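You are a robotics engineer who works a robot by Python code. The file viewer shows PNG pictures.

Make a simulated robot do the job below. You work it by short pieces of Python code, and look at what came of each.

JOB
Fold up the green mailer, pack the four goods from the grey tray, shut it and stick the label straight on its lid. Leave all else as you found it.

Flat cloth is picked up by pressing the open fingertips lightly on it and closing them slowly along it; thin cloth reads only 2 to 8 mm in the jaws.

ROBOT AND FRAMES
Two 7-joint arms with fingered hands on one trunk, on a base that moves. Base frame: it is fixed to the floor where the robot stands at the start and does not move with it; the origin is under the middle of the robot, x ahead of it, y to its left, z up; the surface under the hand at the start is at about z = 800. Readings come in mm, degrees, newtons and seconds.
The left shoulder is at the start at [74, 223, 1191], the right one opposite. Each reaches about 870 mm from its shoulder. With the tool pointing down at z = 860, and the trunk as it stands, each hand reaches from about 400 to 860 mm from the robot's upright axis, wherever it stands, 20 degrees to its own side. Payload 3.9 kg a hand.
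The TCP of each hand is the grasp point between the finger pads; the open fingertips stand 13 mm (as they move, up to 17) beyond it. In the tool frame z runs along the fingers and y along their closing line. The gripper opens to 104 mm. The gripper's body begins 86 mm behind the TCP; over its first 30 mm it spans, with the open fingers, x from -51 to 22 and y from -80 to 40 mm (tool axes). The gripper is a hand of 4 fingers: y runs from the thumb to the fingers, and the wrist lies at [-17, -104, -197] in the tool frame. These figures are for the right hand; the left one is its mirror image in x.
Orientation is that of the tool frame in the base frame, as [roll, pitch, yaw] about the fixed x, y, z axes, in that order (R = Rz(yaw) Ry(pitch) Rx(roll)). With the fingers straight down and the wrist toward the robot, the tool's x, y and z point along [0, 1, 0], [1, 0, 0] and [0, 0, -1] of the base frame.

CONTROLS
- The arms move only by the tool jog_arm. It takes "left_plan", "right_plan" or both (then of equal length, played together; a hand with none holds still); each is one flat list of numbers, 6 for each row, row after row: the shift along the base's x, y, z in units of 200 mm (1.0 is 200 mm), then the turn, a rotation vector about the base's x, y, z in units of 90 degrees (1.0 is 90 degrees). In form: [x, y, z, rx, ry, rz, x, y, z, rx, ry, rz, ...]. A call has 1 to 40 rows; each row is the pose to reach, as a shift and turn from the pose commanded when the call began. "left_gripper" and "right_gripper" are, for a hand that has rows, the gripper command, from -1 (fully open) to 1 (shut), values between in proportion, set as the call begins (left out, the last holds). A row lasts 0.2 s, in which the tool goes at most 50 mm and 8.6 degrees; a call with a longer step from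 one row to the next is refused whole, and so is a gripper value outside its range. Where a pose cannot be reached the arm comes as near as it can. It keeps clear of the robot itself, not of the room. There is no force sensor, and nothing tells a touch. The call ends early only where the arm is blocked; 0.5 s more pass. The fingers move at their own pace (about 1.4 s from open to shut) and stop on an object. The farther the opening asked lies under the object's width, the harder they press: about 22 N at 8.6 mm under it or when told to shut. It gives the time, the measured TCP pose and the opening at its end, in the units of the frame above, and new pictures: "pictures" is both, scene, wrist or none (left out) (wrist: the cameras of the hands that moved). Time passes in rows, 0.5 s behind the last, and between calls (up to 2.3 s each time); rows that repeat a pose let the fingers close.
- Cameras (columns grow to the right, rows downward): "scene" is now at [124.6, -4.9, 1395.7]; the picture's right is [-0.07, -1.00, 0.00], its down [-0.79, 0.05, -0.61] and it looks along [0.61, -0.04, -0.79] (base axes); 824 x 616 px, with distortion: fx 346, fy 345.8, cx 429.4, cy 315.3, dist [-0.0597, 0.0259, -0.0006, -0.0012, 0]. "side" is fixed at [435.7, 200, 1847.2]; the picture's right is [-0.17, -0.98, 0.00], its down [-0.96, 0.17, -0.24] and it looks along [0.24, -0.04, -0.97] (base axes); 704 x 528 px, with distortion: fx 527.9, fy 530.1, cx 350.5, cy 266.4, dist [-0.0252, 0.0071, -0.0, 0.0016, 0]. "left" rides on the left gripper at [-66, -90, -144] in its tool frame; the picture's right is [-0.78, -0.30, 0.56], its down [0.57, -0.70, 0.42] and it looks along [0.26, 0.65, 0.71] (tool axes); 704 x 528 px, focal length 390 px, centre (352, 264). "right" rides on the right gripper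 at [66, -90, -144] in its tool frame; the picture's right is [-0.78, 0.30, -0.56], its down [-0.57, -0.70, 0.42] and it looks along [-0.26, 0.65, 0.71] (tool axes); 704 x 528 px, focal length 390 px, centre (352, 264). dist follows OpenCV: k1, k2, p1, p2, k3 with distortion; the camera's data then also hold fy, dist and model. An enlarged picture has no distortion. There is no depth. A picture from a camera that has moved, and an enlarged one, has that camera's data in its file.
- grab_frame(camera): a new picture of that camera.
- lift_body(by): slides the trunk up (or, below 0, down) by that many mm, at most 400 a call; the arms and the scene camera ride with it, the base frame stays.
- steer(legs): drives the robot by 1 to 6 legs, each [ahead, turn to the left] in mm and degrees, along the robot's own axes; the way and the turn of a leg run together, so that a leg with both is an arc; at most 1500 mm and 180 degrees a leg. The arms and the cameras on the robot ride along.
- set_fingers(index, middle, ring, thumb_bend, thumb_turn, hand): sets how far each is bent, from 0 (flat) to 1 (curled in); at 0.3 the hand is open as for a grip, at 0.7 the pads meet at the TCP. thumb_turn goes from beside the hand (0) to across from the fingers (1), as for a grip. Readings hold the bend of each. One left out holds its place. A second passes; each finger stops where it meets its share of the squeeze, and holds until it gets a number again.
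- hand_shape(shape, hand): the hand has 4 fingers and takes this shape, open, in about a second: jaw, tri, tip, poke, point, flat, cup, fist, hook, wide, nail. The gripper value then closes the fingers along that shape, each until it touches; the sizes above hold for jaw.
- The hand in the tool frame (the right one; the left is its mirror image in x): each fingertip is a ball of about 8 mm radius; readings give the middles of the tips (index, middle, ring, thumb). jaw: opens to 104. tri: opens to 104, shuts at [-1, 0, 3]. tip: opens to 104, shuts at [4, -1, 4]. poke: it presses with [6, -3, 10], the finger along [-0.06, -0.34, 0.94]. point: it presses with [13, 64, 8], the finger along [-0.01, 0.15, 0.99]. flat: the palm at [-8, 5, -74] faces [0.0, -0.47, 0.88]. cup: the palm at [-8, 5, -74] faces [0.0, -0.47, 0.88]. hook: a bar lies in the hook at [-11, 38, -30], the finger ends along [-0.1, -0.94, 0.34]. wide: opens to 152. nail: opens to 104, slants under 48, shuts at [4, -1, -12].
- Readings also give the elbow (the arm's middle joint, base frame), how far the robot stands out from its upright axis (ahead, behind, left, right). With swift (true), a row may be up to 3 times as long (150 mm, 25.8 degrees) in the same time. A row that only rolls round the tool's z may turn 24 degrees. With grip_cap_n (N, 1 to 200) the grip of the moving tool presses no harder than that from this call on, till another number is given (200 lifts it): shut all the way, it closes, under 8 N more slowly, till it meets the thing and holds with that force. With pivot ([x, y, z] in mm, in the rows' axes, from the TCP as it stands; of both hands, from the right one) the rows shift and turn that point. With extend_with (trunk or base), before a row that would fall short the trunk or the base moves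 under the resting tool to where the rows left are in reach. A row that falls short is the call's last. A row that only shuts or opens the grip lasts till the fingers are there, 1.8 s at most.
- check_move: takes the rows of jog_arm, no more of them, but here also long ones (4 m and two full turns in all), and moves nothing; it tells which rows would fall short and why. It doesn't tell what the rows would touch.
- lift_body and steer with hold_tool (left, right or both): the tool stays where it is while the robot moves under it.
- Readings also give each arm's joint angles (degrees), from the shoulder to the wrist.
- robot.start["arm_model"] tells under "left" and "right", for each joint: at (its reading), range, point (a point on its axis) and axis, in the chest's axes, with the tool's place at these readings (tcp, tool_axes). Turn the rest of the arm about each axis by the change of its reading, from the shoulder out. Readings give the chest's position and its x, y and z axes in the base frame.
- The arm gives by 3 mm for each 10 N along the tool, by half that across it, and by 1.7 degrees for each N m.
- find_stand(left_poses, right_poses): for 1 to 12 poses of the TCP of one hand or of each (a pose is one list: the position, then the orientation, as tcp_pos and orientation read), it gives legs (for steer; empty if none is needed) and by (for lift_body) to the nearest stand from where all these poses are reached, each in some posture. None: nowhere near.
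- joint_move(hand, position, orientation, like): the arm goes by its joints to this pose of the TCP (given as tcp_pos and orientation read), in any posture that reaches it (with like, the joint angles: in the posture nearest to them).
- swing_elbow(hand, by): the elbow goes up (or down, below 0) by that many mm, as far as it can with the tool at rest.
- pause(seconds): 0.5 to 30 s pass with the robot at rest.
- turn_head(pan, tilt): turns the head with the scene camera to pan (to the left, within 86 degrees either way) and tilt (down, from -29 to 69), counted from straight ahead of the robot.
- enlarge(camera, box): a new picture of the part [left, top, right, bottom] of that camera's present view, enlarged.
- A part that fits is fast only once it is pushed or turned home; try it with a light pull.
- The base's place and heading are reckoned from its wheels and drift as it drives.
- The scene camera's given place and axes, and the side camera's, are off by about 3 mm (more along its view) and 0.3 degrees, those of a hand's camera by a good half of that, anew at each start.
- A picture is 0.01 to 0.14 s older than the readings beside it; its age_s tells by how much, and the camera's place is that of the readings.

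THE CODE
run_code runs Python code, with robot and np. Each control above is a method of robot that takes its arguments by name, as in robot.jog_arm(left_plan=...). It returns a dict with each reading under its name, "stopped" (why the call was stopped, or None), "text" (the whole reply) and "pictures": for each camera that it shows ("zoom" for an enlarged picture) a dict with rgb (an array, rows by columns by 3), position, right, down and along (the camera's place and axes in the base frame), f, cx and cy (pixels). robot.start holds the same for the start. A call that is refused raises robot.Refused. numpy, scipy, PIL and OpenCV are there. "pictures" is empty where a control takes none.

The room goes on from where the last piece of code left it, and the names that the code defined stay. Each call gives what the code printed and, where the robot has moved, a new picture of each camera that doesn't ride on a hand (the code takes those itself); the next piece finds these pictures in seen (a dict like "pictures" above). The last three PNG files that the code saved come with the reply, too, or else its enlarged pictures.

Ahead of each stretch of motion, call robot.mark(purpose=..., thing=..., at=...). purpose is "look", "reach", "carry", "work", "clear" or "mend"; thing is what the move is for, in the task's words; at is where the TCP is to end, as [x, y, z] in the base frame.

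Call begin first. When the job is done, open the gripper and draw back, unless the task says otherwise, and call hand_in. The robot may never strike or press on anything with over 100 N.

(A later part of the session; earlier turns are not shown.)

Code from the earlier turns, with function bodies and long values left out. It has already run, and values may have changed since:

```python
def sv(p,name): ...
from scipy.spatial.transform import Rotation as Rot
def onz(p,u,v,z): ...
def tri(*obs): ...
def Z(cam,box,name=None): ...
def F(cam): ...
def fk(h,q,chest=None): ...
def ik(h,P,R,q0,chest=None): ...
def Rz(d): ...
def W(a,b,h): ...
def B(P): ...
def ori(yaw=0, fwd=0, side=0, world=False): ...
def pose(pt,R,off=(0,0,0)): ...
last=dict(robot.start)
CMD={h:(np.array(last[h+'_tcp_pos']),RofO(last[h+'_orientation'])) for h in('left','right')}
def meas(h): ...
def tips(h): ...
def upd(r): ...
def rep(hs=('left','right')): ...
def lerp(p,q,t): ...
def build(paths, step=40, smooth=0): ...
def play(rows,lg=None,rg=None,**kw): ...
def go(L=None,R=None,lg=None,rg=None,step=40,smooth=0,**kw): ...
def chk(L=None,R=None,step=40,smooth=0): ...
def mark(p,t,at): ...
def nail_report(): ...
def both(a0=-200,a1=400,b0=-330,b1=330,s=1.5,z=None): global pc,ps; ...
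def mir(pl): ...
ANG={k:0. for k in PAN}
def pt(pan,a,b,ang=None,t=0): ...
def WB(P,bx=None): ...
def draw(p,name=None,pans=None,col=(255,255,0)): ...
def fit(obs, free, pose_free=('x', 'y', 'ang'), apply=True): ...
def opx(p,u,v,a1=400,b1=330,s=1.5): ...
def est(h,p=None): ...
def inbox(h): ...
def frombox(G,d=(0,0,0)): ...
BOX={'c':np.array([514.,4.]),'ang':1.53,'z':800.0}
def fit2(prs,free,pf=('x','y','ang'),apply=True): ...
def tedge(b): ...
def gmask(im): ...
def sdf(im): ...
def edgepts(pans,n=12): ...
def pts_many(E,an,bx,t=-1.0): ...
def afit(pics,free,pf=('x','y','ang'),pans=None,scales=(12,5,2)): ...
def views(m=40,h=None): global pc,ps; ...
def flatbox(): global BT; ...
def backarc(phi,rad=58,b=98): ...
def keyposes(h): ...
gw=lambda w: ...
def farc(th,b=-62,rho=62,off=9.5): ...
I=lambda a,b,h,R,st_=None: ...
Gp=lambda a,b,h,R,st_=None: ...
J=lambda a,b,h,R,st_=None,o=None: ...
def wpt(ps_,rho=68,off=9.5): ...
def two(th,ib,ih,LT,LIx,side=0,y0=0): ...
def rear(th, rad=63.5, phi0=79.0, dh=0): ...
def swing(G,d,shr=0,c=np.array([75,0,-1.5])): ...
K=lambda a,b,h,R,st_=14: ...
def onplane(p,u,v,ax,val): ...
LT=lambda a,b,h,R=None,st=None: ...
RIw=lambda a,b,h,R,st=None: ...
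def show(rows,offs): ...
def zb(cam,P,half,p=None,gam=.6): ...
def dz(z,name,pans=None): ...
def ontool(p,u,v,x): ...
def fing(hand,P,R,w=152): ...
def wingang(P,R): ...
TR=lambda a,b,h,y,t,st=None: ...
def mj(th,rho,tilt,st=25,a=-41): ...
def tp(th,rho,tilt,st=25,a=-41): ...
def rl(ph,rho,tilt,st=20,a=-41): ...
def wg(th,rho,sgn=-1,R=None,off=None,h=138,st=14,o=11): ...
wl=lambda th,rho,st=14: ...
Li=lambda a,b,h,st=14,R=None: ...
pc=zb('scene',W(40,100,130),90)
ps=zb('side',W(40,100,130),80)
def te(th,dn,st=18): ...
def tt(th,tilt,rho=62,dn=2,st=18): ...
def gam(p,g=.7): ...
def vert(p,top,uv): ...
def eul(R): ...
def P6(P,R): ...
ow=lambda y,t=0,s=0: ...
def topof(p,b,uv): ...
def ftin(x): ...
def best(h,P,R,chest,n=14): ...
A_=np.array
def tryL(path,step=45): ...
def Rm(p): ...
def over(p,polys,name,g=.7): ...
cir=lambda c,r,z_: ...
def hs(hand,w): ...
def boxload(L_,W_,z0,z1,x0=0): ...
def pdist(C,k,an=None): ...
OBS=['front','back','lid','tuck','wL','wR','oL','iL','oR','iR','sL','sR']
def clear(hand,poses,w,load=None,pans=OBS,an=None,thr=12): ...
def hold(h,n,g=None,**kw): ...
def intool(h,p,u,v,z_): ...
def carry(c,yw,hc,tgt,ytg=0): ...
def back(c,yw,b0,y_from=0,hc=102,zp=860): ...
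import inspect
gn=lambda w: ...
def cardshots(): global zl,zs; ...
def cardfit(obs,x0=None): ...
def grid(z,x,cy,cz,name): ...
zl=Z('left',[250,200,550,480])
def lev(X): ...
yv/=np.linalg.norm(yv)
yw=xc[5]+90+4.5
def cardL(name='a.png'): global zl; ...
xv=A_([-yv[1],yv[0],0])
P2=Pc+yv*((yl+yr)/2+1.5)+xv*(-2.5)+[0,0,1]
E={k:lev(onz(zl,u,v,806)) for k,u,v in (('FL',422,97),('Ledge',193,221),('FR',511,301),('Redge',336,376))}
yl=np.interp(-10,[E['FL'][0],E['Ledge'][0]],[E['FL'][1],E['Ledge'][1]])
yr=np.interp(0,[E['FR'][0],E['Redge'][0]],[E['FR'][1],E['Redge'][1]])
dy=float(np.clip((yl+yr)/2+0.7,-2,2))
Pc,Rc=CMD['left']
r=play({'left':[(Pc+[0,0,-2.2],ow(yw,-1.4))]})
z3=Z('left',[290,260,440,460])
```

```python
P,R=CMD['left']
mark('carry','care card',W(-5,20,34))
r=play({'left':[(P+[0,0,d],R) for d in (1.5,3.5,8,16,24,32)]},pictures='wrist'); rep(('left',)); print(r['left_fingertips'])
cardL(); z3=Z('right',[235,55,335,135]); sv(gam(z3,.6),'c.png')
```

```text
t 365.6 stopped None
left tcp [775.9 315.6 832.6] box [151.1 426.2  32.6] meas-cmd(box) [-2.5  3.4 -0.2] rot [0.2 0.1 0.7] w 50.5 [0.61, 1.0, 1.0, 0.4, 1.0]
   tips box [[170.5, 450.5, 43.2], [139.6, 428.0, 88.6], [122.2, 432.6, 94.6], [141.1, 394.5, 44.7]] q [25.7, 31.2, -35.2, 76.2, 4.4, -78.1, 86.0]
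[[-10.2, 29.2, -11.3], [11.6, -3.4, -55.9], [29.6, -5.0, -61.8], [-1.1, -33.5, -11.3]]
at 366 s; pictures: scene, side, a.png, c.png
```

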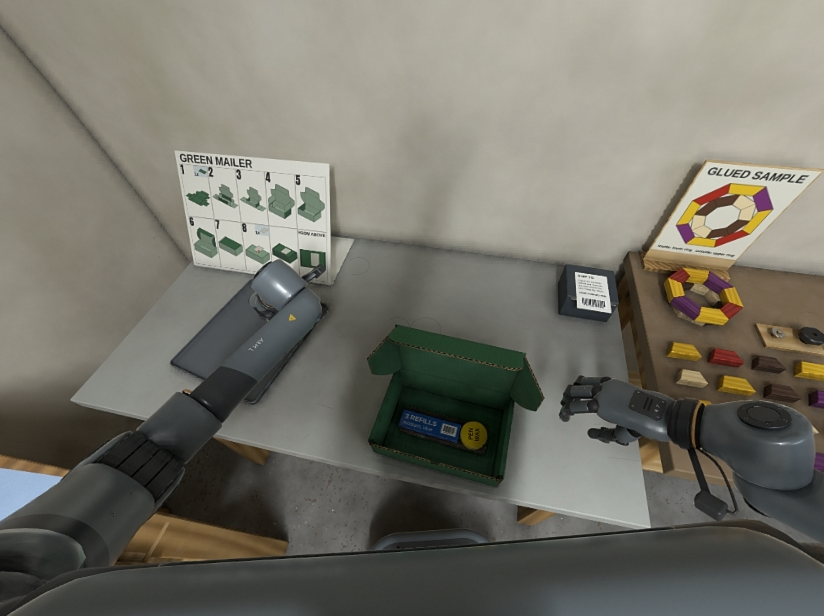

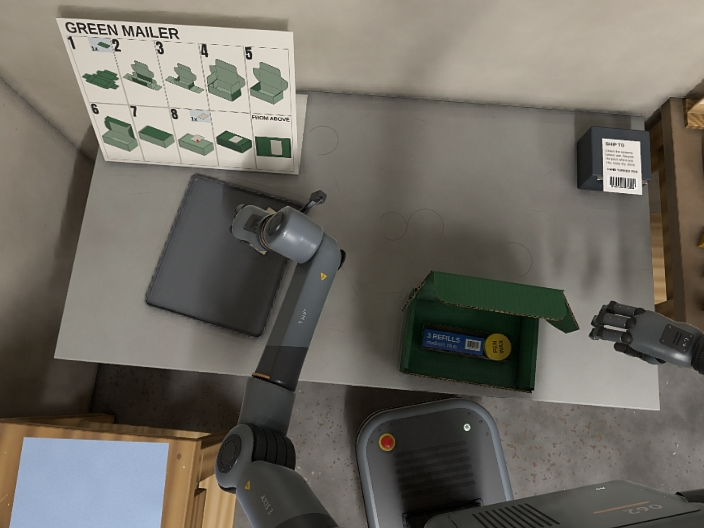

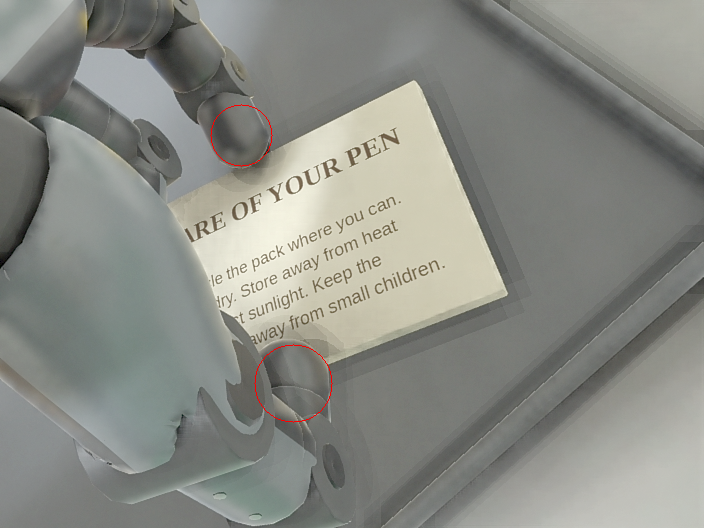

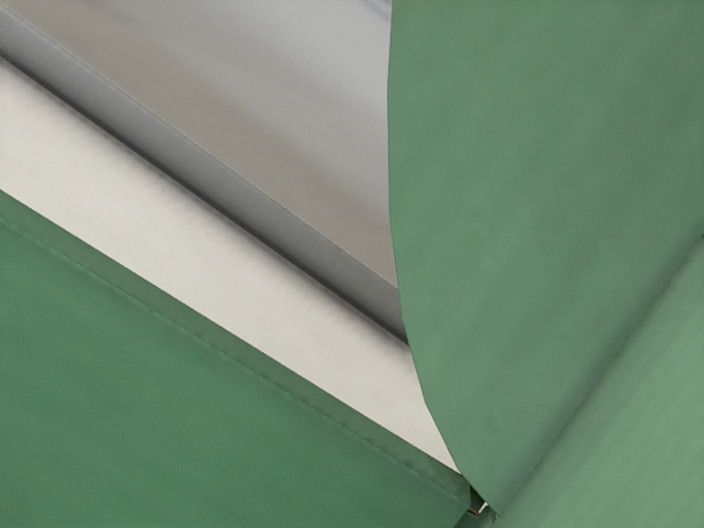

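```python
print([intool('left',zl,u,v,-3).tolist() for u,v in ((415,80),(168,206),(504,291),(331,355))])
Rt=ori(8,0); Pt=pose(W(-7,22,33.5),Rt,(-8,-3,1))[0]; tg=B(Pt); print(tg)
y0=yw-BOX['ang']; f=lambda t:y0-(y0-8)*t
path=[(A_([752,290,868]),ow(yw-3,-1),22),TR(60,370,100,f(.16),0,32),TR(-20,310,108,f(.34),0),TR(-56,225,110,f(.52),0),TR(-60,140,110,f(.72),0),TR(-44,72,108,f(.9),0),TR(tg[0]-8,tg[1]+9,98,8.5,0,30),TR(tg[0],tg[1],72,8,0,20)]
rows=build({'left':path},40,1)
clear('left',rows['left']+[TR(tg[0],tg[1],34,8,0)],66,boxload(86,56,-4,2,-8))
print(len(rows['left'])); chk(L=path+[TR(tg[0],tg[1],34,8,0)],smooth=1)
```

```text
[[-53.3, 18.0, -3.0], [21.3, 31.8, -3.0], [-45.7, -35.9, -3.0], [-7.6, -28.9, -3.0]]
[-5.1425806  30.33966385 34.5       ]
15 [-52. 106. 109.] middle-wL:10
21
22 rows: every row is in reach
left fingertips at the last pose, as now bent (base frame): [[527.0, -22.0, 845.0], [499.0, 4.0, 890.0], [500.0, 23.0, 896.0], [467.0, -2.0, 845.0]]
at 366 s; pictures: scene, side
```

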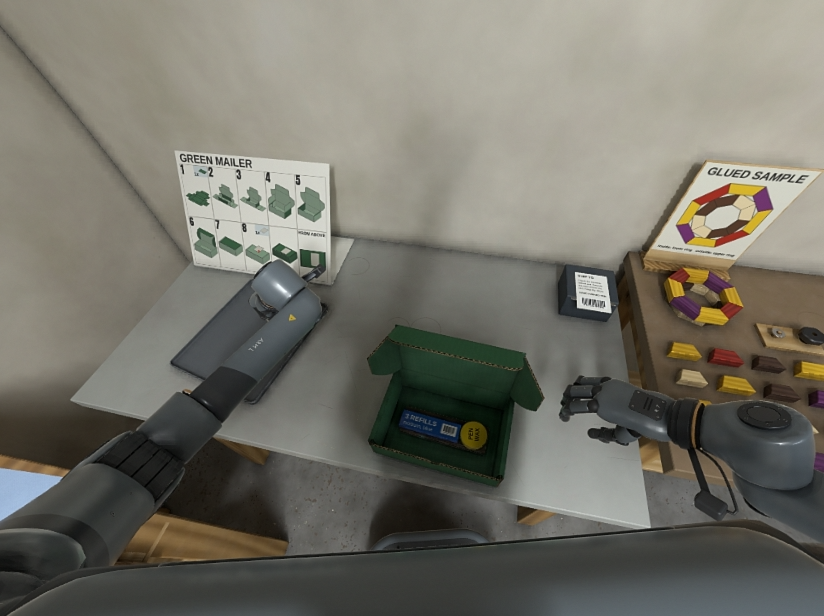

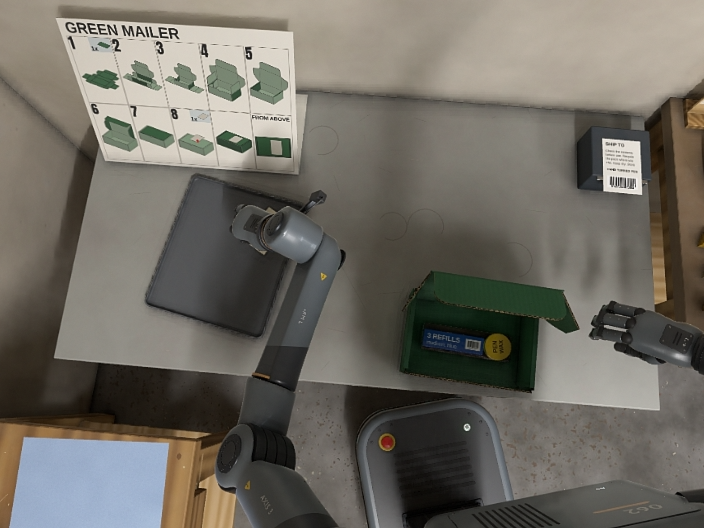

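```python
Rt=ori(10,0); tg=B(pose(W(-7,22,33.5),Rt,(-8,-3,1))[0])
path[-2]=TR(tg[0]-8,tg[1]+9,98,10.5,0,30); path[-1]=TR(tg[0],tg[1],68,10,0,20)
mark('carry','care card',W(tg[0],tg[1],34))
r=go(L=path,smooth=1,pictures='wrist'); rep(('left',)); print(r['left_fingertips'])
sv(gam(r['pictures']['left'],.6),'a.png'); z=zb('scene',W(0,0,40),70); dz(z,'b.png')
```

```text
t 370.3 stopped None
left tcp [499.1  -6.5 866.7] box [-7.5 32.2 66.7] meas-cmd(box) [-2.1  1.8 -1.3] rot [ 0.1 -0.   0.7] w 49.9 [0.61, 1.0, 1.0, 0.4, 1.0]
   tips box [[23.1, 27.6, 78.0], [-13.0, 42.9, 122.6], [-17.9, 60.2, 128.6], [-40.5, 26.1, 77.7]] q [6.7, 29.2, -70.5, 122.9, -18.6, -82.6, 68.4]
[[-10.2, 29.2, -11.3], [11.6, -3.4, -55.9], [29.6, -5.0, -61.8], [0.2, -33.5, -11.0]]
at 370 s; pictures: scene, side, a.png, b.png
```

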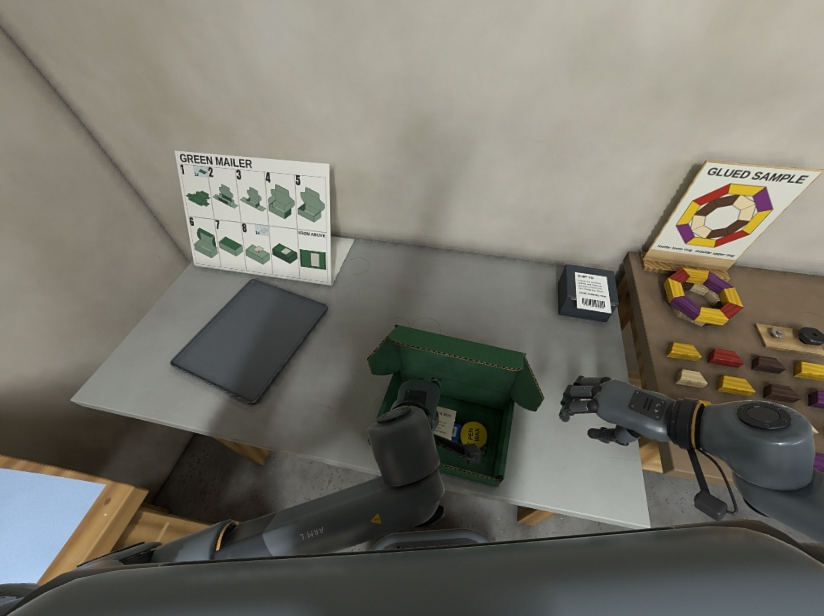

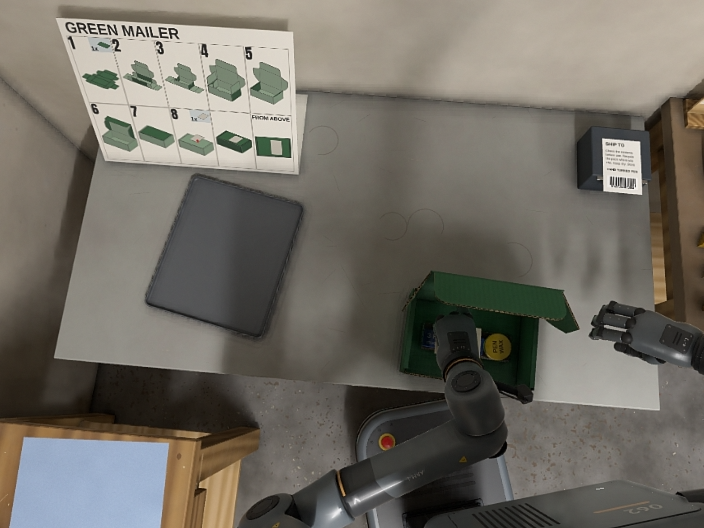

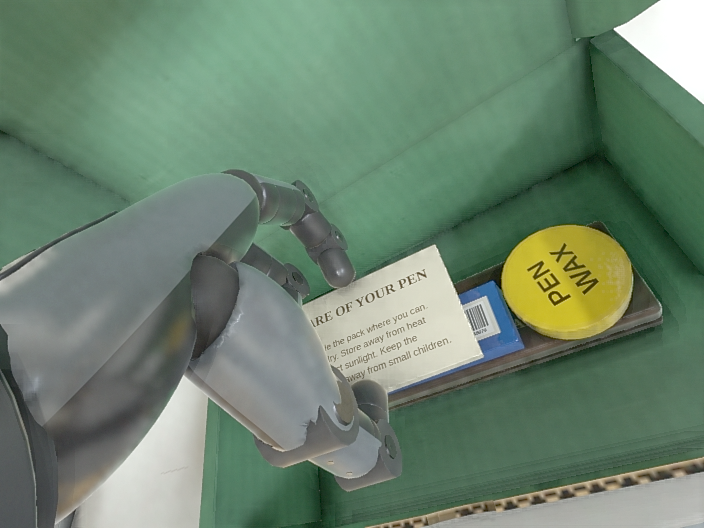

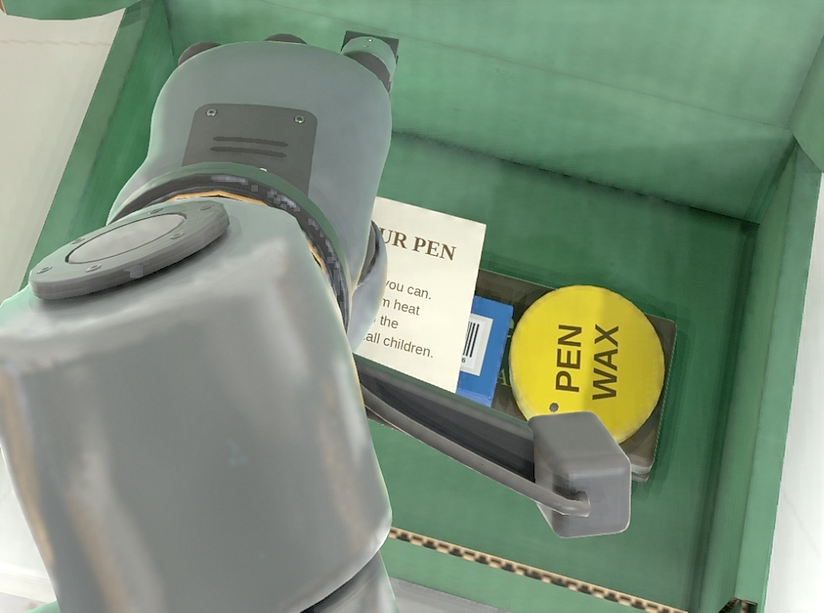

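```python
pl=r['pictures']['left']
for nm,a,b in (('cFL',(435,244),(486,224)),('cFR',(482,353),(456,393)),('rF',(494,281),(513,308)),('rN',(519,341),(494,394))):
    X=tri((pl,*a),(z,*b)); print(nm,B(X[0]).round(1),X[1])
print([B(onz(pl,u,v,833)).round(1) for u,v in ((494,281),(519,341))])
```

```text
cFL [ 22.4 -16.7  66.1] [0.8, 0.8]
cFR [-34.7 -20.4  73.4] [0.0, 0.0]
rF [  7.3 -30.7  40. ] [0.7, 0.7]
rN [-25.6 -31.1  49.7] [1.2, 1.2]
[array([ 10.6, -29.3,  33. ]), array([-20.9, -28.8,  33. ])]
at 370 s; pictures: none, as the robot has not moved
```

```python
r=go(L=[TR(tg[0]+1.5,tg[1]-1,44,10,0,14),TR(tg[0]+2,tg[1]-1,34.5,10,0,6)]); rep(('left',))
mark('clear','care card',CMD['left'][0])
P,R=CMD['left']
r=play({'left':[(P+[0,0,d],R) for d in (0,1,2)]},lg=gn(66),grip_cap_n=200,pictures='wrist'); rep(('left',)); print(r['left_fingertips'])
sv(gam(r['pictures']['left'],.6),'a.png')
```

```text
t 371.3 stopped None
left tcp [502.4  -8.1 834.9] box [-3.9 31.7 34.9] meas-cmd(box) [-0.4  2.3  0.4] rot [-0.  -0.   0.7] w 49.9 [0.61, 1.0, 1.0, 0.4, 1.0]
   tips box [[26.7, 27.2, 46.2], [-9.4, 42.5, 90.8], [-14.3, 59.9, 96.7], [-36.8, 25.7, 45.9]] q [6.0, 28.9, -71.0, 117.7, -20.0, -77.8, 70.4]
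t 373.0 stopped None
left tcp [501.7  -8.2 835.9] box [-4.5 31.4 35.9] meas-cmd(box) [-1.1  2.  -0.6] rot [ 0.1 -0.   0.7] w 65.7 [0.48, 0.93, 0.95, 0.4, 0.99]
   tips box [[35.8, 29.4, 36.0], [-10.2, 41.7, 81.9], [-16.7, 59.3, 90.5], [-44.8, 23.4, 36.5]] q [6.0, 28.9, -71.0, 117.9, -20.0, -78.0, 70.2]
[[-9.5, 39.2, -0.1], [11.2, -3.7, -46.0], [29.8, -6.8, -54.5], [-0.4, -41.1, -0.6]]
at 373 s; pictures: scene, side, a.png
```

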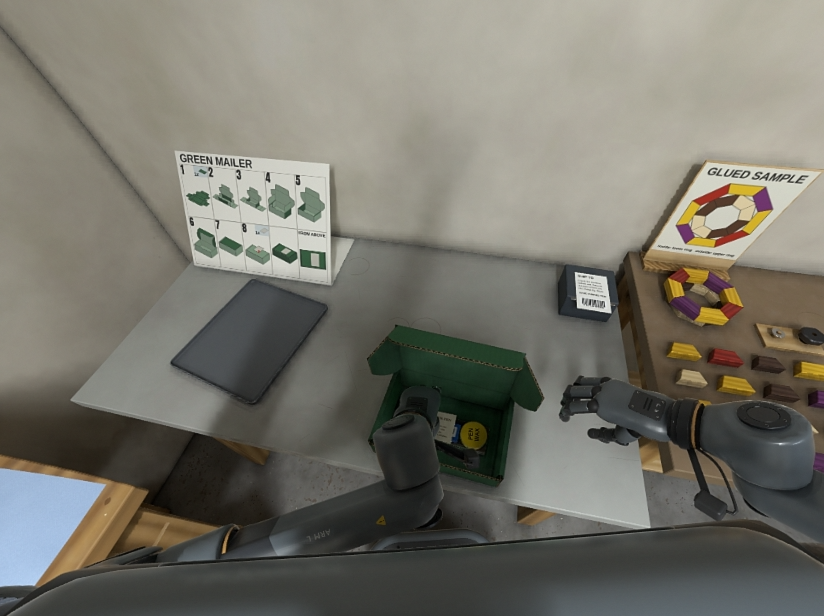

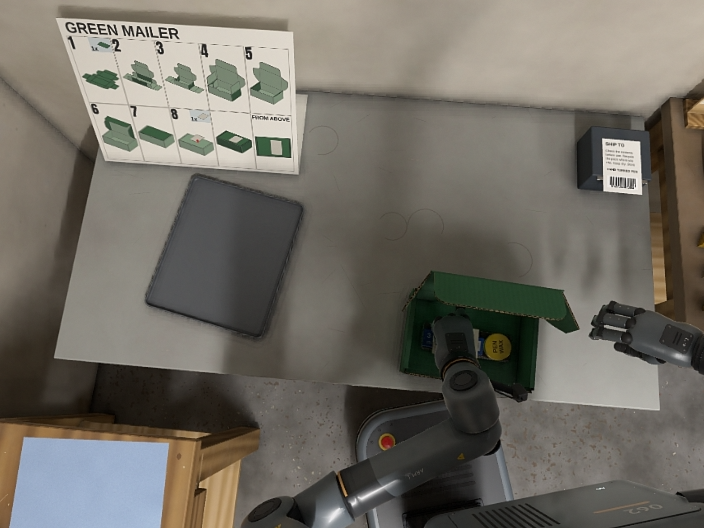

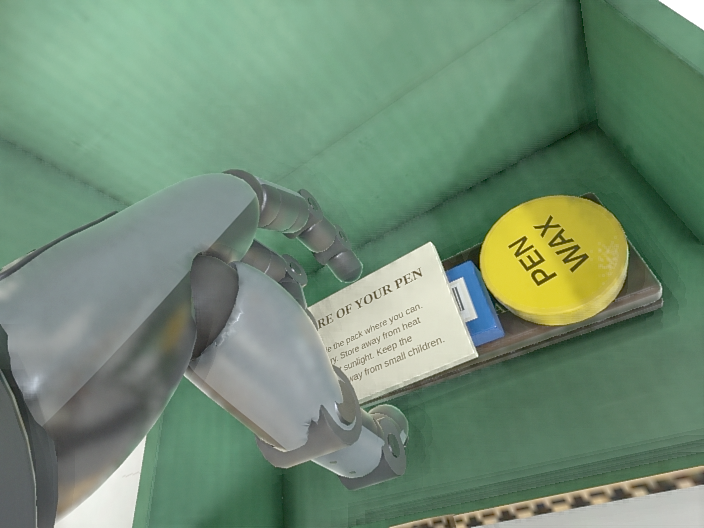

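```python
HG=A_([76.,73.5])
def lidfr(lam):
    l=np.radians(lam); return A_([-np.cos(l),0,np.sin(l)]),A_([np.sin(l),0,np.cos(l)])   # along the lid, outer normal
def cg(hand,lam,th,tau,w=48,s=84,d=44,o=10.5,out=0,pitch=0,dh=0):
    sg=1 if hand=='left' else -1; u,m=lidfr(lam); e=A_([0,sg,0.]); t=np.radians(th); ta=np.radians(tau)
    X=A_([HG[0],sg*106.5,HG[1]])+s*u+d*(np.cos(t)*e-np.sin(t)*m)+o*(np.sin(t)*e+np.cos(t)*m)+out*e+[0,0,dh]
    y=-e*np.sin(ta)+m*np.cos(ta); z=-e*np.cos(ta)-m*np.sin(ta); R_=np.stack([np.cross(y,z),y,z],1)
    R_=Rot.from_rotvec(m*np.radians(pitch)*-sg).as_matrix()@R_ if pitch else R_
    return pose(W(*X),Rz(BOX['ang'])@R_,(0,-(w/2+8),3))
for h in ('left','right'):
    p=cg(h,89,56,42,pitch=10); print(h,B(p[0]).round(0),'wrist',B(p[0]+p[1]@A_([17 if h=='left' else -17,-104,-197])).round(0))
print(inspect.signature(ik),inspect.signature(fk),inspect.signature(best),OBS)
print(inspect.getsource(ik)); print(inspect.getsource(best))
for j in robot.start['arm_model']['left']['joints'] if 'joints' in robot.start['arm_model']['left'] else [robot.start['arm_model']['left']]: print(j)
```

```text
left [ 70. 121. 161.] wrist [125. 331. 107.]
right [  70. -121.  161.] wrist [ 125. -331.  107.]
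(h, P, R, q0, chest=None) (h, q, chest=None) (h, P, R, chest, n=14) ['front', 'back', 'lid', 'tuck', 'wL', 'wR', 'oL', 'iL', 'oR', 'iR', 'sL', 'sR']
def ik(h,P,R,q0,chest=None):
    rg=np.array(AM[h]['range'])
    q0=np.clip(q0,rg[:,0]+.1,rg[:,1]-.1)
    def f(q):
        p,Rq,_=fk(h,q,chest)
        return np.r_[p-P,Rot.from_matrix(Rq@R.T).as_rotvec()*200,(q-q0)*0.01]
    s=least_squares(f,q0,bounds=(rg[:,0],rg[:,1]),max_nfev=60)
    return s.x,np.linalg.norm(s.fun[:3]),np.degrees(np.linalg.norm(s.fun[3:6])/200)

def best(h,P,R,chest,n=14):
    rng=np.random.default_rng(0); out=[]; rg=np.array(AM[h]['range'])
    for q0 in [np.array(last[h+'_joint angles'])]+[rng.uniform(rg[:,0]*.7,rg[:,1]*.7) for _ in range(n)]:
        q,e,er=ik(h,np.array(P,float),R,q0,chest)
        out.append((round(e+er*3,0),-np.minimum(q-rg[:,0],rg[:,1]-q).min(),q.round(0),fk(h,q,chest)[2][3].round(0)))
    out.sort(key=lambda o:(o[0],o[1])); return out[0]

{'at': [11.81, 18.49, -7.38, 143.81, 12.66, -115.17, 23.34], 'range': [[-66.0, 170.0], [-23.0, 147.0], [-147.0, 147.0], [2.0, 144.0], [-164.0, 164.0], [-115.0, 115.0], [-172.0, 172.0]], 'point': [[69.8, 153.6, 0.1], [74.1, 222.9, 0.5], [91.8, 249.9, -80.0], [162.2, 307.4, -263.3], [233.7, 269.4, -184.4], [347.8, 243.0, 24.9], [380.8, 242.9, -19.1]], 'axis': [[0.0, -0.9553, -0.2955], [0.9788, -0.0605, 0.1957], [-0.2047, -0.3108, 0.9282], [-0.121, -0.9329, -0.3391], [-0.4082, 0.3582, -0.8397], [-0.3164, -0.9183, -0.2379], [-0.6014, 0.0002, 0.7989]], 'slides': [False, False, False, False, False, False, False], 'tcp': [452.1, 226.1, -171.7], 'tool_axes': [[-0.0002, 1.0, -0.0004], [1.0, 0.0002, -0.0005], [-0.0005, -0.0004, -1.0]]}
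at 373 s; pictures: none, as the robot has not moved
```

```python
def anb(lam,wl=None,wr=None,tk=None):
    an=dict(ANG); an['lid']=180-ANG['back']-lam
    if wl is not None: an['wL']=wl
    if wr is not None: an['wR']=wr
    if tk is not None: an['tuck']=tk
    return an
PT=-6
seq=[(89,56,42),(89,70,39),(89,84,35),(89,98,32),(75,98,32),(60,98,32),(48,98,32),(37,98,32)]
for h in ('left','right'):
    for lam,th,tau in seq:
        p=cg(h,lam,th,tau,pitch=PT); wr=p[0]+p[1]@A_([17 if h=='left' else -17,-104,-197]); sh=A_([219,223 if h=='left' else -223,1279])
        print(h,lam,th,'wrist',wr.round(0),'dist',np.linalg.norm(wr-sh).round(0),end=' | '); 
        C,r_,nm=hs(h,48); X=B(p[0]+C@p[1].T)+[0,0,1.5]; an=anb(lam,th,th); m=[]
        for k in OBS:
            for part in ('index','middle','ring','thumb','palm','cam','flange'):
                ii=[i for i,n_ in enumerate(nm) if n_==part]; d=(pdist(X[ii],k,an)-r_[ii]).min()
                if d<8: m.append(f'{part}-{k}:{d:.0f}')
        print(*m)
exitL=[TR(-3,31,62,10,0,20),TR(-10,36,100,8,0),TR(-46,72,116,-4,0),TR(-66,140,126,-18,6),TR(-52,220,140,-36,14)]
LS=cg('left',89,56,45,pitch=PT,out=70); RS=cg('right',89,56,45,pitch=PT,out=40)
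print(B(LS[0]),B(RS[0]))
chk(L=exitL+[LS]+[cg('left',*s_,pitch=PT) for s_ in seq]); chk(R=[RS]+[cg('right',*s_,pitch=PT) for s_ in seq])
```

```text
left 89 56 wrist [722. 240. 962.] dist 595.0 | index-lid:5 middle-lid:5 ring-lid:7 middle-wL:7 ring-wL:8 thumb-wL:0
left 89 70 wrist [704. 241. 962.] dist 579.0 | index-lid:0 middle-lid:0 ring-lid:2 middle-wL:8 ring-wL:6 thumb-wL:1
left 89 84 wrist [684. 242. 962.] dist 563.0 | index-lid:-2 middle-lid:-2 ring-lid:-0 thumb-wL:1
left 89 98 wrist [669. 239. 962.] dist 550.0 | index-lid:-3 middle-lid:-3 ring-lid:-1 thumb-wL:1
left 75 98 wrist [649. 246. 959.] dist 536.0 | index-lid:-3 middle-lid:-3 ring-lid:-1 thumb-wL:1
left 60 98 wrist [628. 253. 950.] dist 526.0 | index-lid:-2 middle-lid:-2 ring-lid:-1 thumb-wL:1
left 48 98 wrist [614. 258. 939.] dist 522.0 | index-lid:-2 middle-lid:-2 ring-lid:-0 thumb-wL:1
left 37 98 wrist [603. 261. 927.] dist 523.0 | index-lid:-2 middle-lid:-2 ring-lid:-0 thumb-wL:1 thumb-oL:5 thumb-iL:4 thumb-sL:4
right 89 56 wrist [ 505. -399.  962.] dist 462.0 | index-lid:5 middle-lid:5 ring-lid:7 middle-wR:7 ring-wR:8 thumb-wR:0
right 89 70 wrist [ 490. -389.  962.] dist 449.0 | index-lid:0 middle-lid:0 ring-lid:2 middle-wR:8 ring-wR:6 thumb-wR:1
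right 89 84 wrist [ 474. -377.  962.] dist 435.0 | index-lid:-2 middle-lid:-2 ring-lid:-0 thumb-wR:1
right 89 98 wrist [ 464. -366.  962.] dist 425.0 | index-lid:-3 middle-lid:-3 ring-lid:-1 thumb-wR:1
right 75 98 wrist [ 443. -359.  959.] dist 413.0 | index-lid:-3 middle-lid:-3 ring-lid:-1 thumb-wR:1
right 60 98 wrist [ 423. -352.  950.] dist 408.0 | index-lid:-2 middle-lid:-2 ring-lid:-1 thumb-wR:1
right 48 98 wrist [ 409. -347.  939.] dist 408.0 | index-lid:-2 middle-lid:-2 ring-lid:-0 thumb-wR:1
right 37 98 wrist [ 398. -343.  927.] dist 413.0 | index-lid:-2 middle-lid:-2 ring-lid:-0 thumb-wR:1 thumb-oR:5 thumb-iR:4 thumb-sR:4
[ 68.71490833 189.41562015 155.24183653] [  68.71490833 -159.41562015  155.24183653]
34 rows: left hand would fall short: row 10, 11, 12, 13, 14, 15, 16, 17, 18, 19, 20, 21, 22, 23, 24, 25, 26, 27, 28, 29, 30, 31, 32, 33, 34 (row 10: joint 3, 7 at its end (1 is at the shoulder); short by 18.0 mm and 4.0 degrees; another posture of the arm reaches the last pose; with extend_with the robot looks for a place from which the rows are in reach)
left fingertips at the last pose, as now bent (base frame): [[533.0, 29.0, 941.0], [556.0, 88.0, 922.0], [574.0, 93.0, 913.0], [512.0, 82.0, 884.0]]
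23 rows: every row is in reach
right fingertips at the last pose, as now bent (base frame): [[477.0, -116.0, 930.0], [491.0, -124.0, 918.0], [507.0, -133.0, 908.0], [448.0, -136.0, 892.0]]
at 373 s; pictures: scene, side
```

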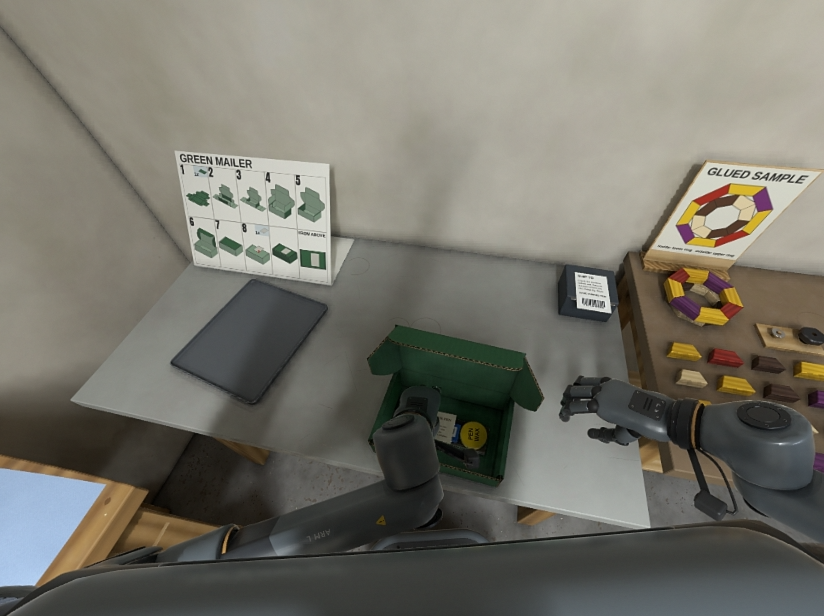

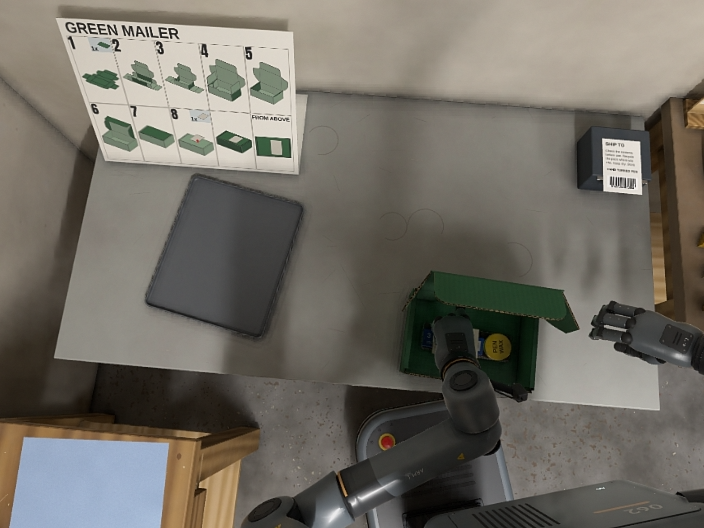

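```python
TS=lambda a,b,h,y,t,s,st=None:(W(a,b,h),ori(y,t,s))+((st,) if st else ())
full=[LS]+[cg('left',*s_,pitch=PT) for s_ in seq]
cands={
'A':[TR(-3,31,62,10,0,20),TS(-10,36,100,8,2,-4),TS(-46,72,116,6,6,-18),TS(-64,140,126,0,8,-40),TS(-46,215,142,-14,5,-66)],
'B':[TR(-3,31,62,10,0,20),TS(-10,36,100,10,4,0),TS(-46,72,116,10,12,-10),TS(-64,140,126,8,18,-30),TS(-46,215,142,-6,12,-60)],
'C':[TR(-3,31,62,10,0,20),TS(-10,36,100,8,0,-6),TS(-46,72,116,0,0,-26),TS(-64,140,126,-10,0,-50),TS(-46,215,142,-24,0,-72)]}
for k,v in cands.items():
    print(k); tryL(v+full); clear('left',build({'left':v+[LS]},40,1)['left'],66,thr=10)
```

```text
A
31 every row is in reach
B
33 every row is in reach
C
31 every row is in reach
5 [-44.  73. 115.] ring-wL:7
6 [-50.  89. 118.] ring-wL:2
7 [-55. 106. 121.] middle-wL:3
8 [-59. 123. 124.] middle-wL:8
at 373 s; pictures: scene, side
```

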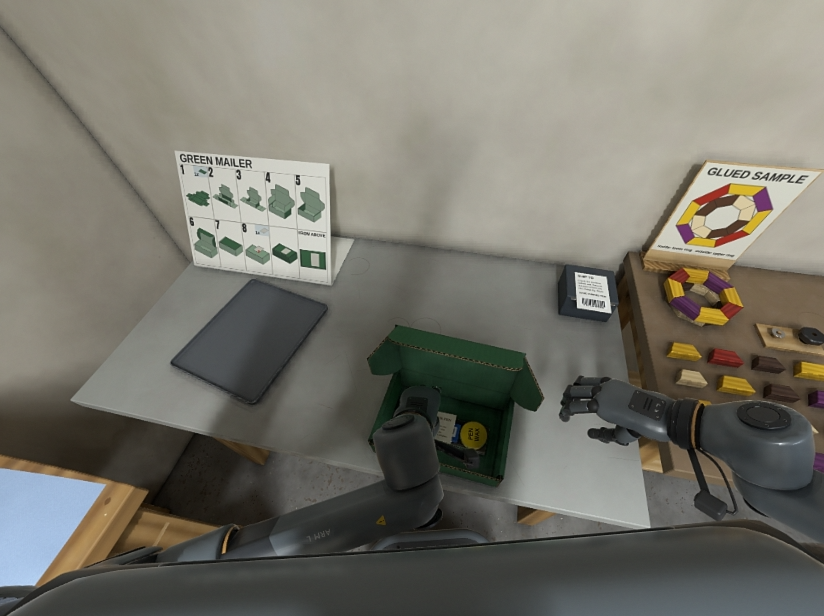

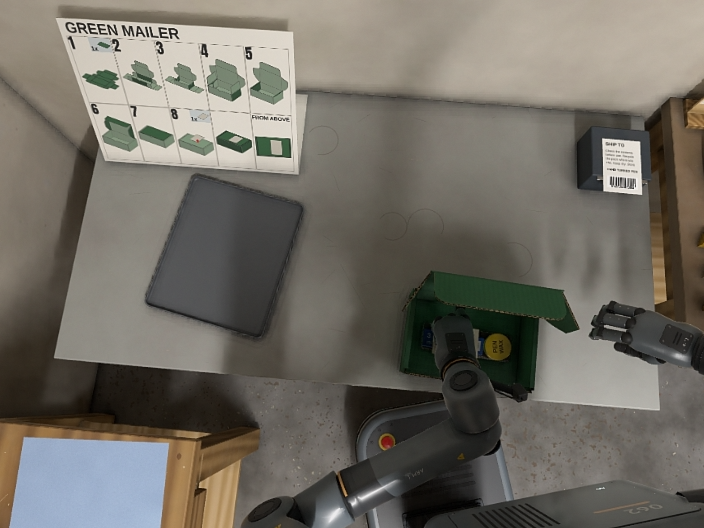

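```python
LS=cg('left',89,56,45,pitch=PT,out=62); RS=cg('right',89,56,45,pitch=PT,out=45)
rowsL=build({'left':cands['A']+[LS]},40,1)['left']; n=len(rowsL)
rowsR=[lerp(CMD['right'],RS,(k+1)/n) for k in range(n)]
clear('right',rowsR,48,thr=12); clear('left',rowsL,66,thr=12)
mark('reach','mailer lid wings',LS[0])
r=play({'left':rowsL,'right':rowsR},rg=gw(50))
r=upd(robot.hand_shape(shape='jaw',hand='left')); rep()
views(); sv(gam(ps,.6),'a.png'); sv(gam(pc,.6),'b.png')
```

```text
4 [-43.  73. 115.] ring-wL:12
t 378.7 stopped None
left tcp [618.9 110.7 954.6] box [ 68.3 181.7 154.6] meas-cmd(box) [-0.4  0.3 -0.6] rot [0.6 0.3 0.1] w 102.0 [0.3, 0.32, 0.37, 0.31, 0.98]
   tips box [[107.5, 136.9, 161.9], [105.3, 139.6, 139.7], [102.8, 149.1, 116.9], [25.4, 222.0, 158.6]] q [53.5, 36.5, -95.3, 38.9, -4.5, 97.1, 135.8]
right tcp [ 508.7 -217.   955.6] box [  69.2 -164.   155.6] meas-cmd(box) [0.5 0.4 0.4] rot [-0.1 -0.3 -0.1] w 49.5 [0.51, 0.52, 0.51, 0.5, 1.0]
   tips box [[89.1, -137.6, 162.7], [90.2, -141.2, 141.9], [91.8, -144.1, 122.3], [42.5, -185.8, 156.8]] q [-2.1, 72.0, -46.2, 91.8, -9.4, 63.8, 132.6]
at 379 s; pictures: scene, side, a.png, b.png
```

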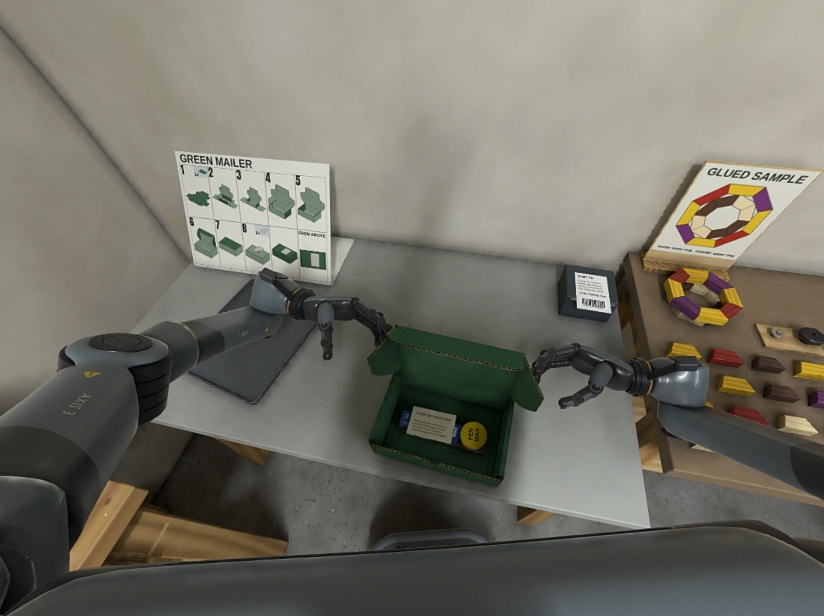

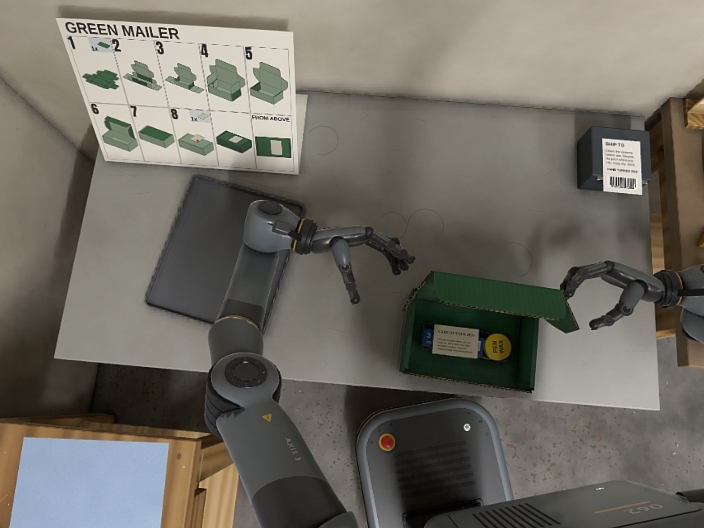

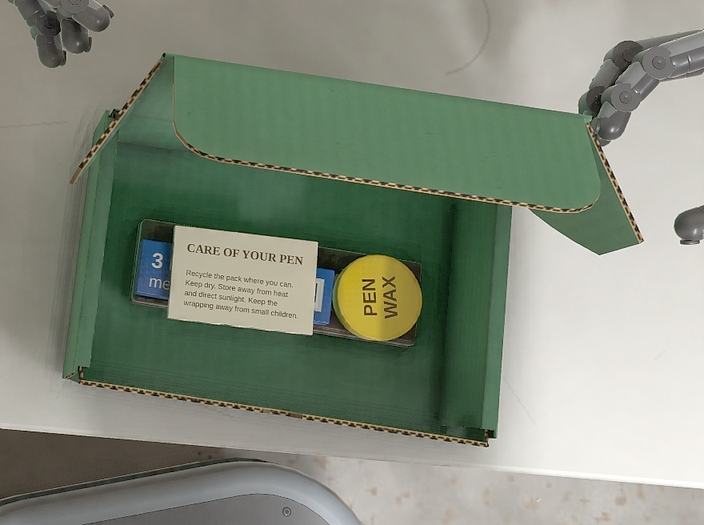

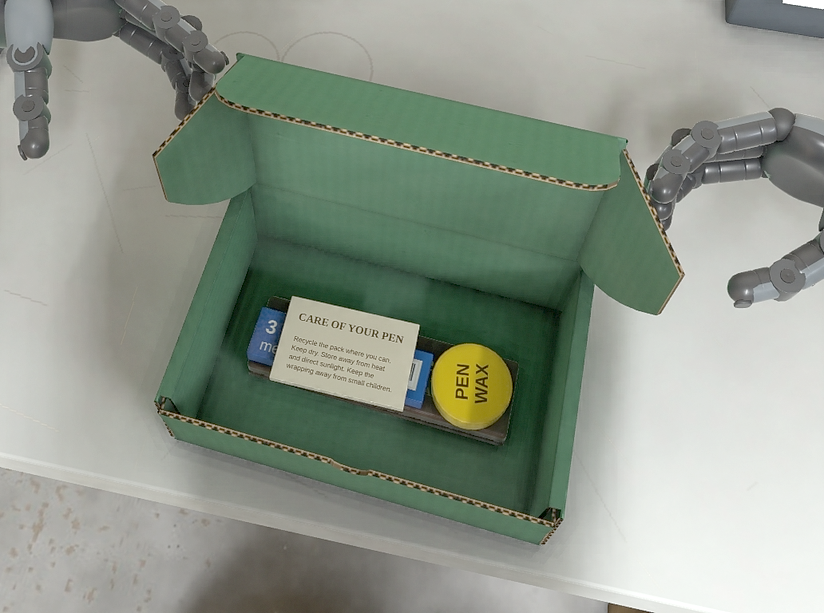

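```python
print(last['left_elbow'],last['right_elbow'])
print({k:round(float(ANG[k]),1) for k in ('front','back','lid','tuck','wL','wR')},BOX)
B0=dict(BOX); A0=dict(ANG)
sv(draw({**ps,'rgb':gam(ps,.6)},None,['front','lid','tuck','wL','wR','sL','sR']),'a.png'); sv(draw({**pc,'rgb':gam(pc,.6)},None,['front','lid','tuck','wL','wR','sL','sR']),'b.png')
pl=F('left'); pr=F('right')
sv(np.hstack([draw({**p,'rgb':gam(p,.6)},None,['front','lid','tuck','wL','wR','sL','sR']) for p in (pl,pr)]),'c.png')
```

```text
[456.6, 336.2, 1145.0] [227.0, -491.2, 1168.3]
{'front': 84.0, 'back': 88.2, 'lid': 3.1, 'tuck': 54.9, 'wL': 58.0, 'wR': 55.0} {'c': array([495.85707571, -39.40649056]), 'ang': np.float64(-18.749247810352912), 'z': 800.0, 'pitch': 0, 'roll': 0}
at 379 s; pictures: a.png, b.png, c.png
```

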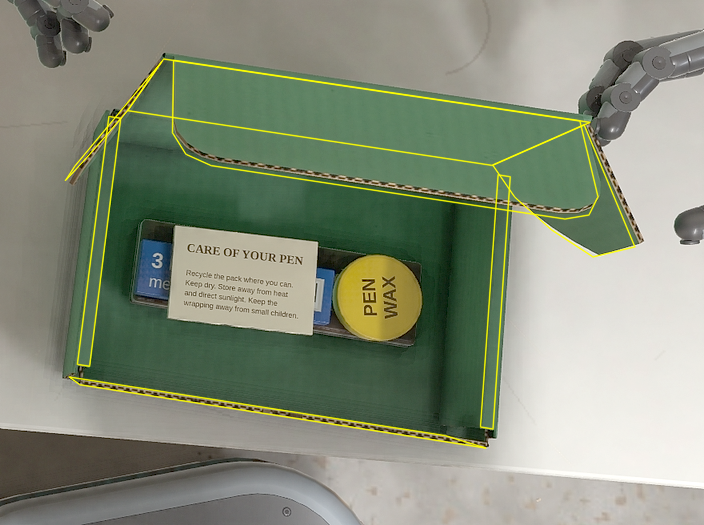

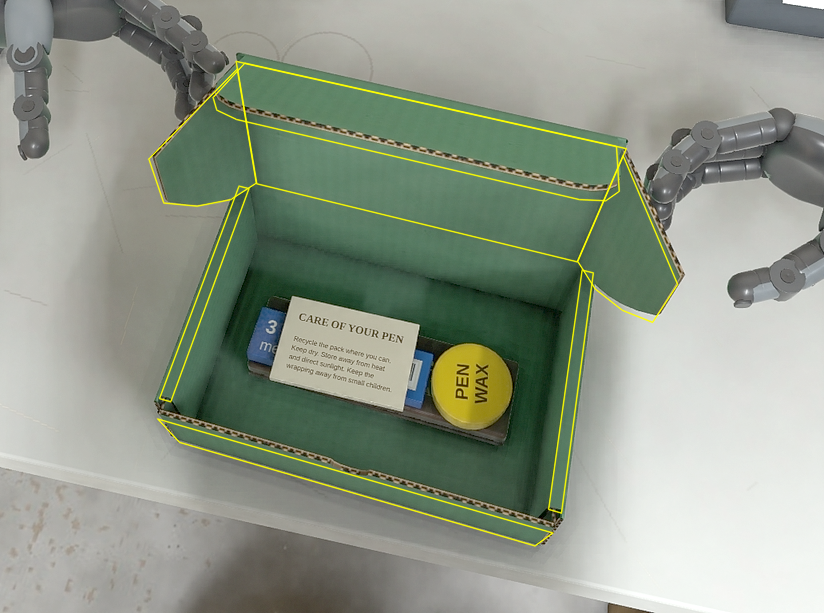

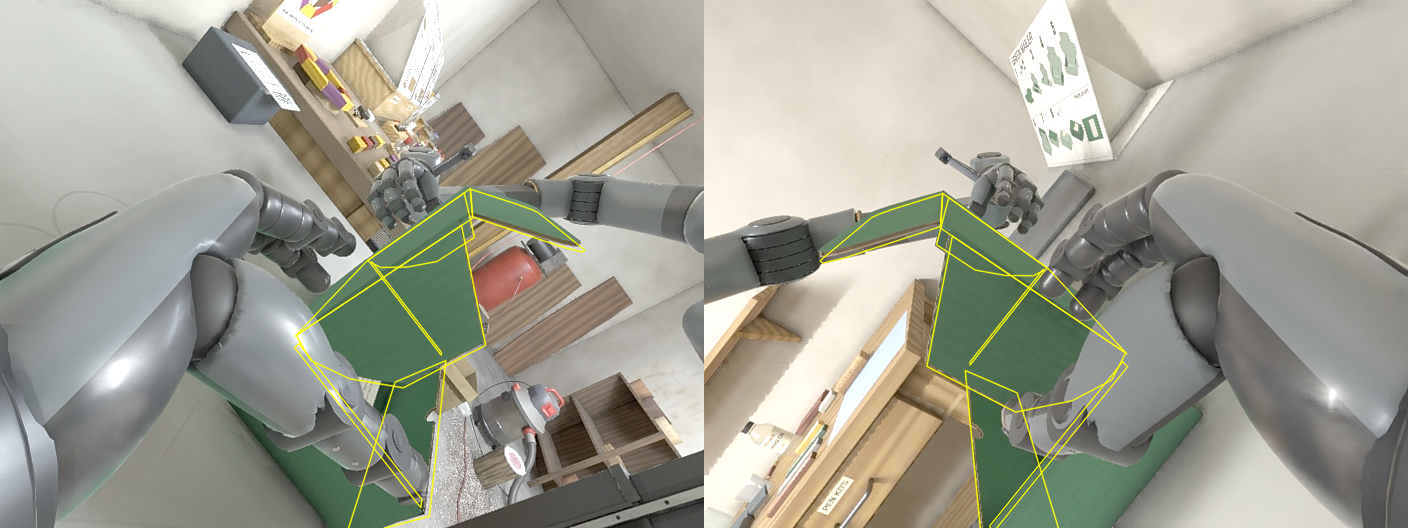

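```python
WW=50
def both(seq,**k): return {h:[cg(h,*s_[:3],w=WW,pitch=PT,**({'out':s_[3]} if len(s_)>3 else {}),**k) for s_ in seq] for h in ('left','right')}
sq=[(89,56,45,36),(89,56,44,22),(89,56,43,10),(89,57,42,1),(89,64,40.5),(89,72,38.5),(89,80,36),(89,87,34),(89,93,33),(89,98,32)]
rows=both(sq)
mark('work','mailer lid wings',rows['right'][-1][0])
r=play(rows,lg=gn(WW)); rep()
def look(pans=('front','lid','tuck','wL','wR','sL','sR'),hands=True):
    global pl,pr
    views(); f_=lambda p:draw({**p,'rgb':gam(p,.6)},None,list(pans)) if pans else gam(p,.6)
    sv(f_(ps),'a.png'); sv(f_(pc),'b.png')
    if hands: pl=F('left'); pr=F('right'); sv(np.hstack([f_(pl),f_(pr)]),'c.png')
ANG.update(anb(89,98,98)); look()
```

```text
t 381.2 stopped None
left tcp [585.2  33.8 955.3] box [ 61.1  98.  155.3] meas-cmd(box) [ 2.   2.1 -0.4] rot [0.9 0.3 0. ] w 52.9 [0.5, 0.51, 0.51, 0.49, 1.0]
   tips box [[87.6, 75.8, 162.6], [87.3, 78.6, 142.2], [89.4, 84.4, 121.0], [27.5, 114.7, 156.3]] q [46.1, 48.3, -86.9, 72.2, -4.6, 66.1, 136.7]
right tcp [ 519.1 -149.9  956.4] box [ 57.5 -97.2 156.4] meas-cmd(box) [-1.6 -1.2  0.7] rot [-0.4 -0.   0. ] w 50.6 [0.51, 0.5, 0.51, 0.52, 1.0]
   tips box [[82.6, -75.8, 163.9], [83.6, -77.8, 143.2], [84.7, -82.9, 123.5], [26.6, -112.4, 157.1]] q [-11.7, 66.5, -40.4, 105.8, -6.2, 41.9, 126.9]
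at 381 s; pictures: scene, side, a.png, b.png, c.png
```

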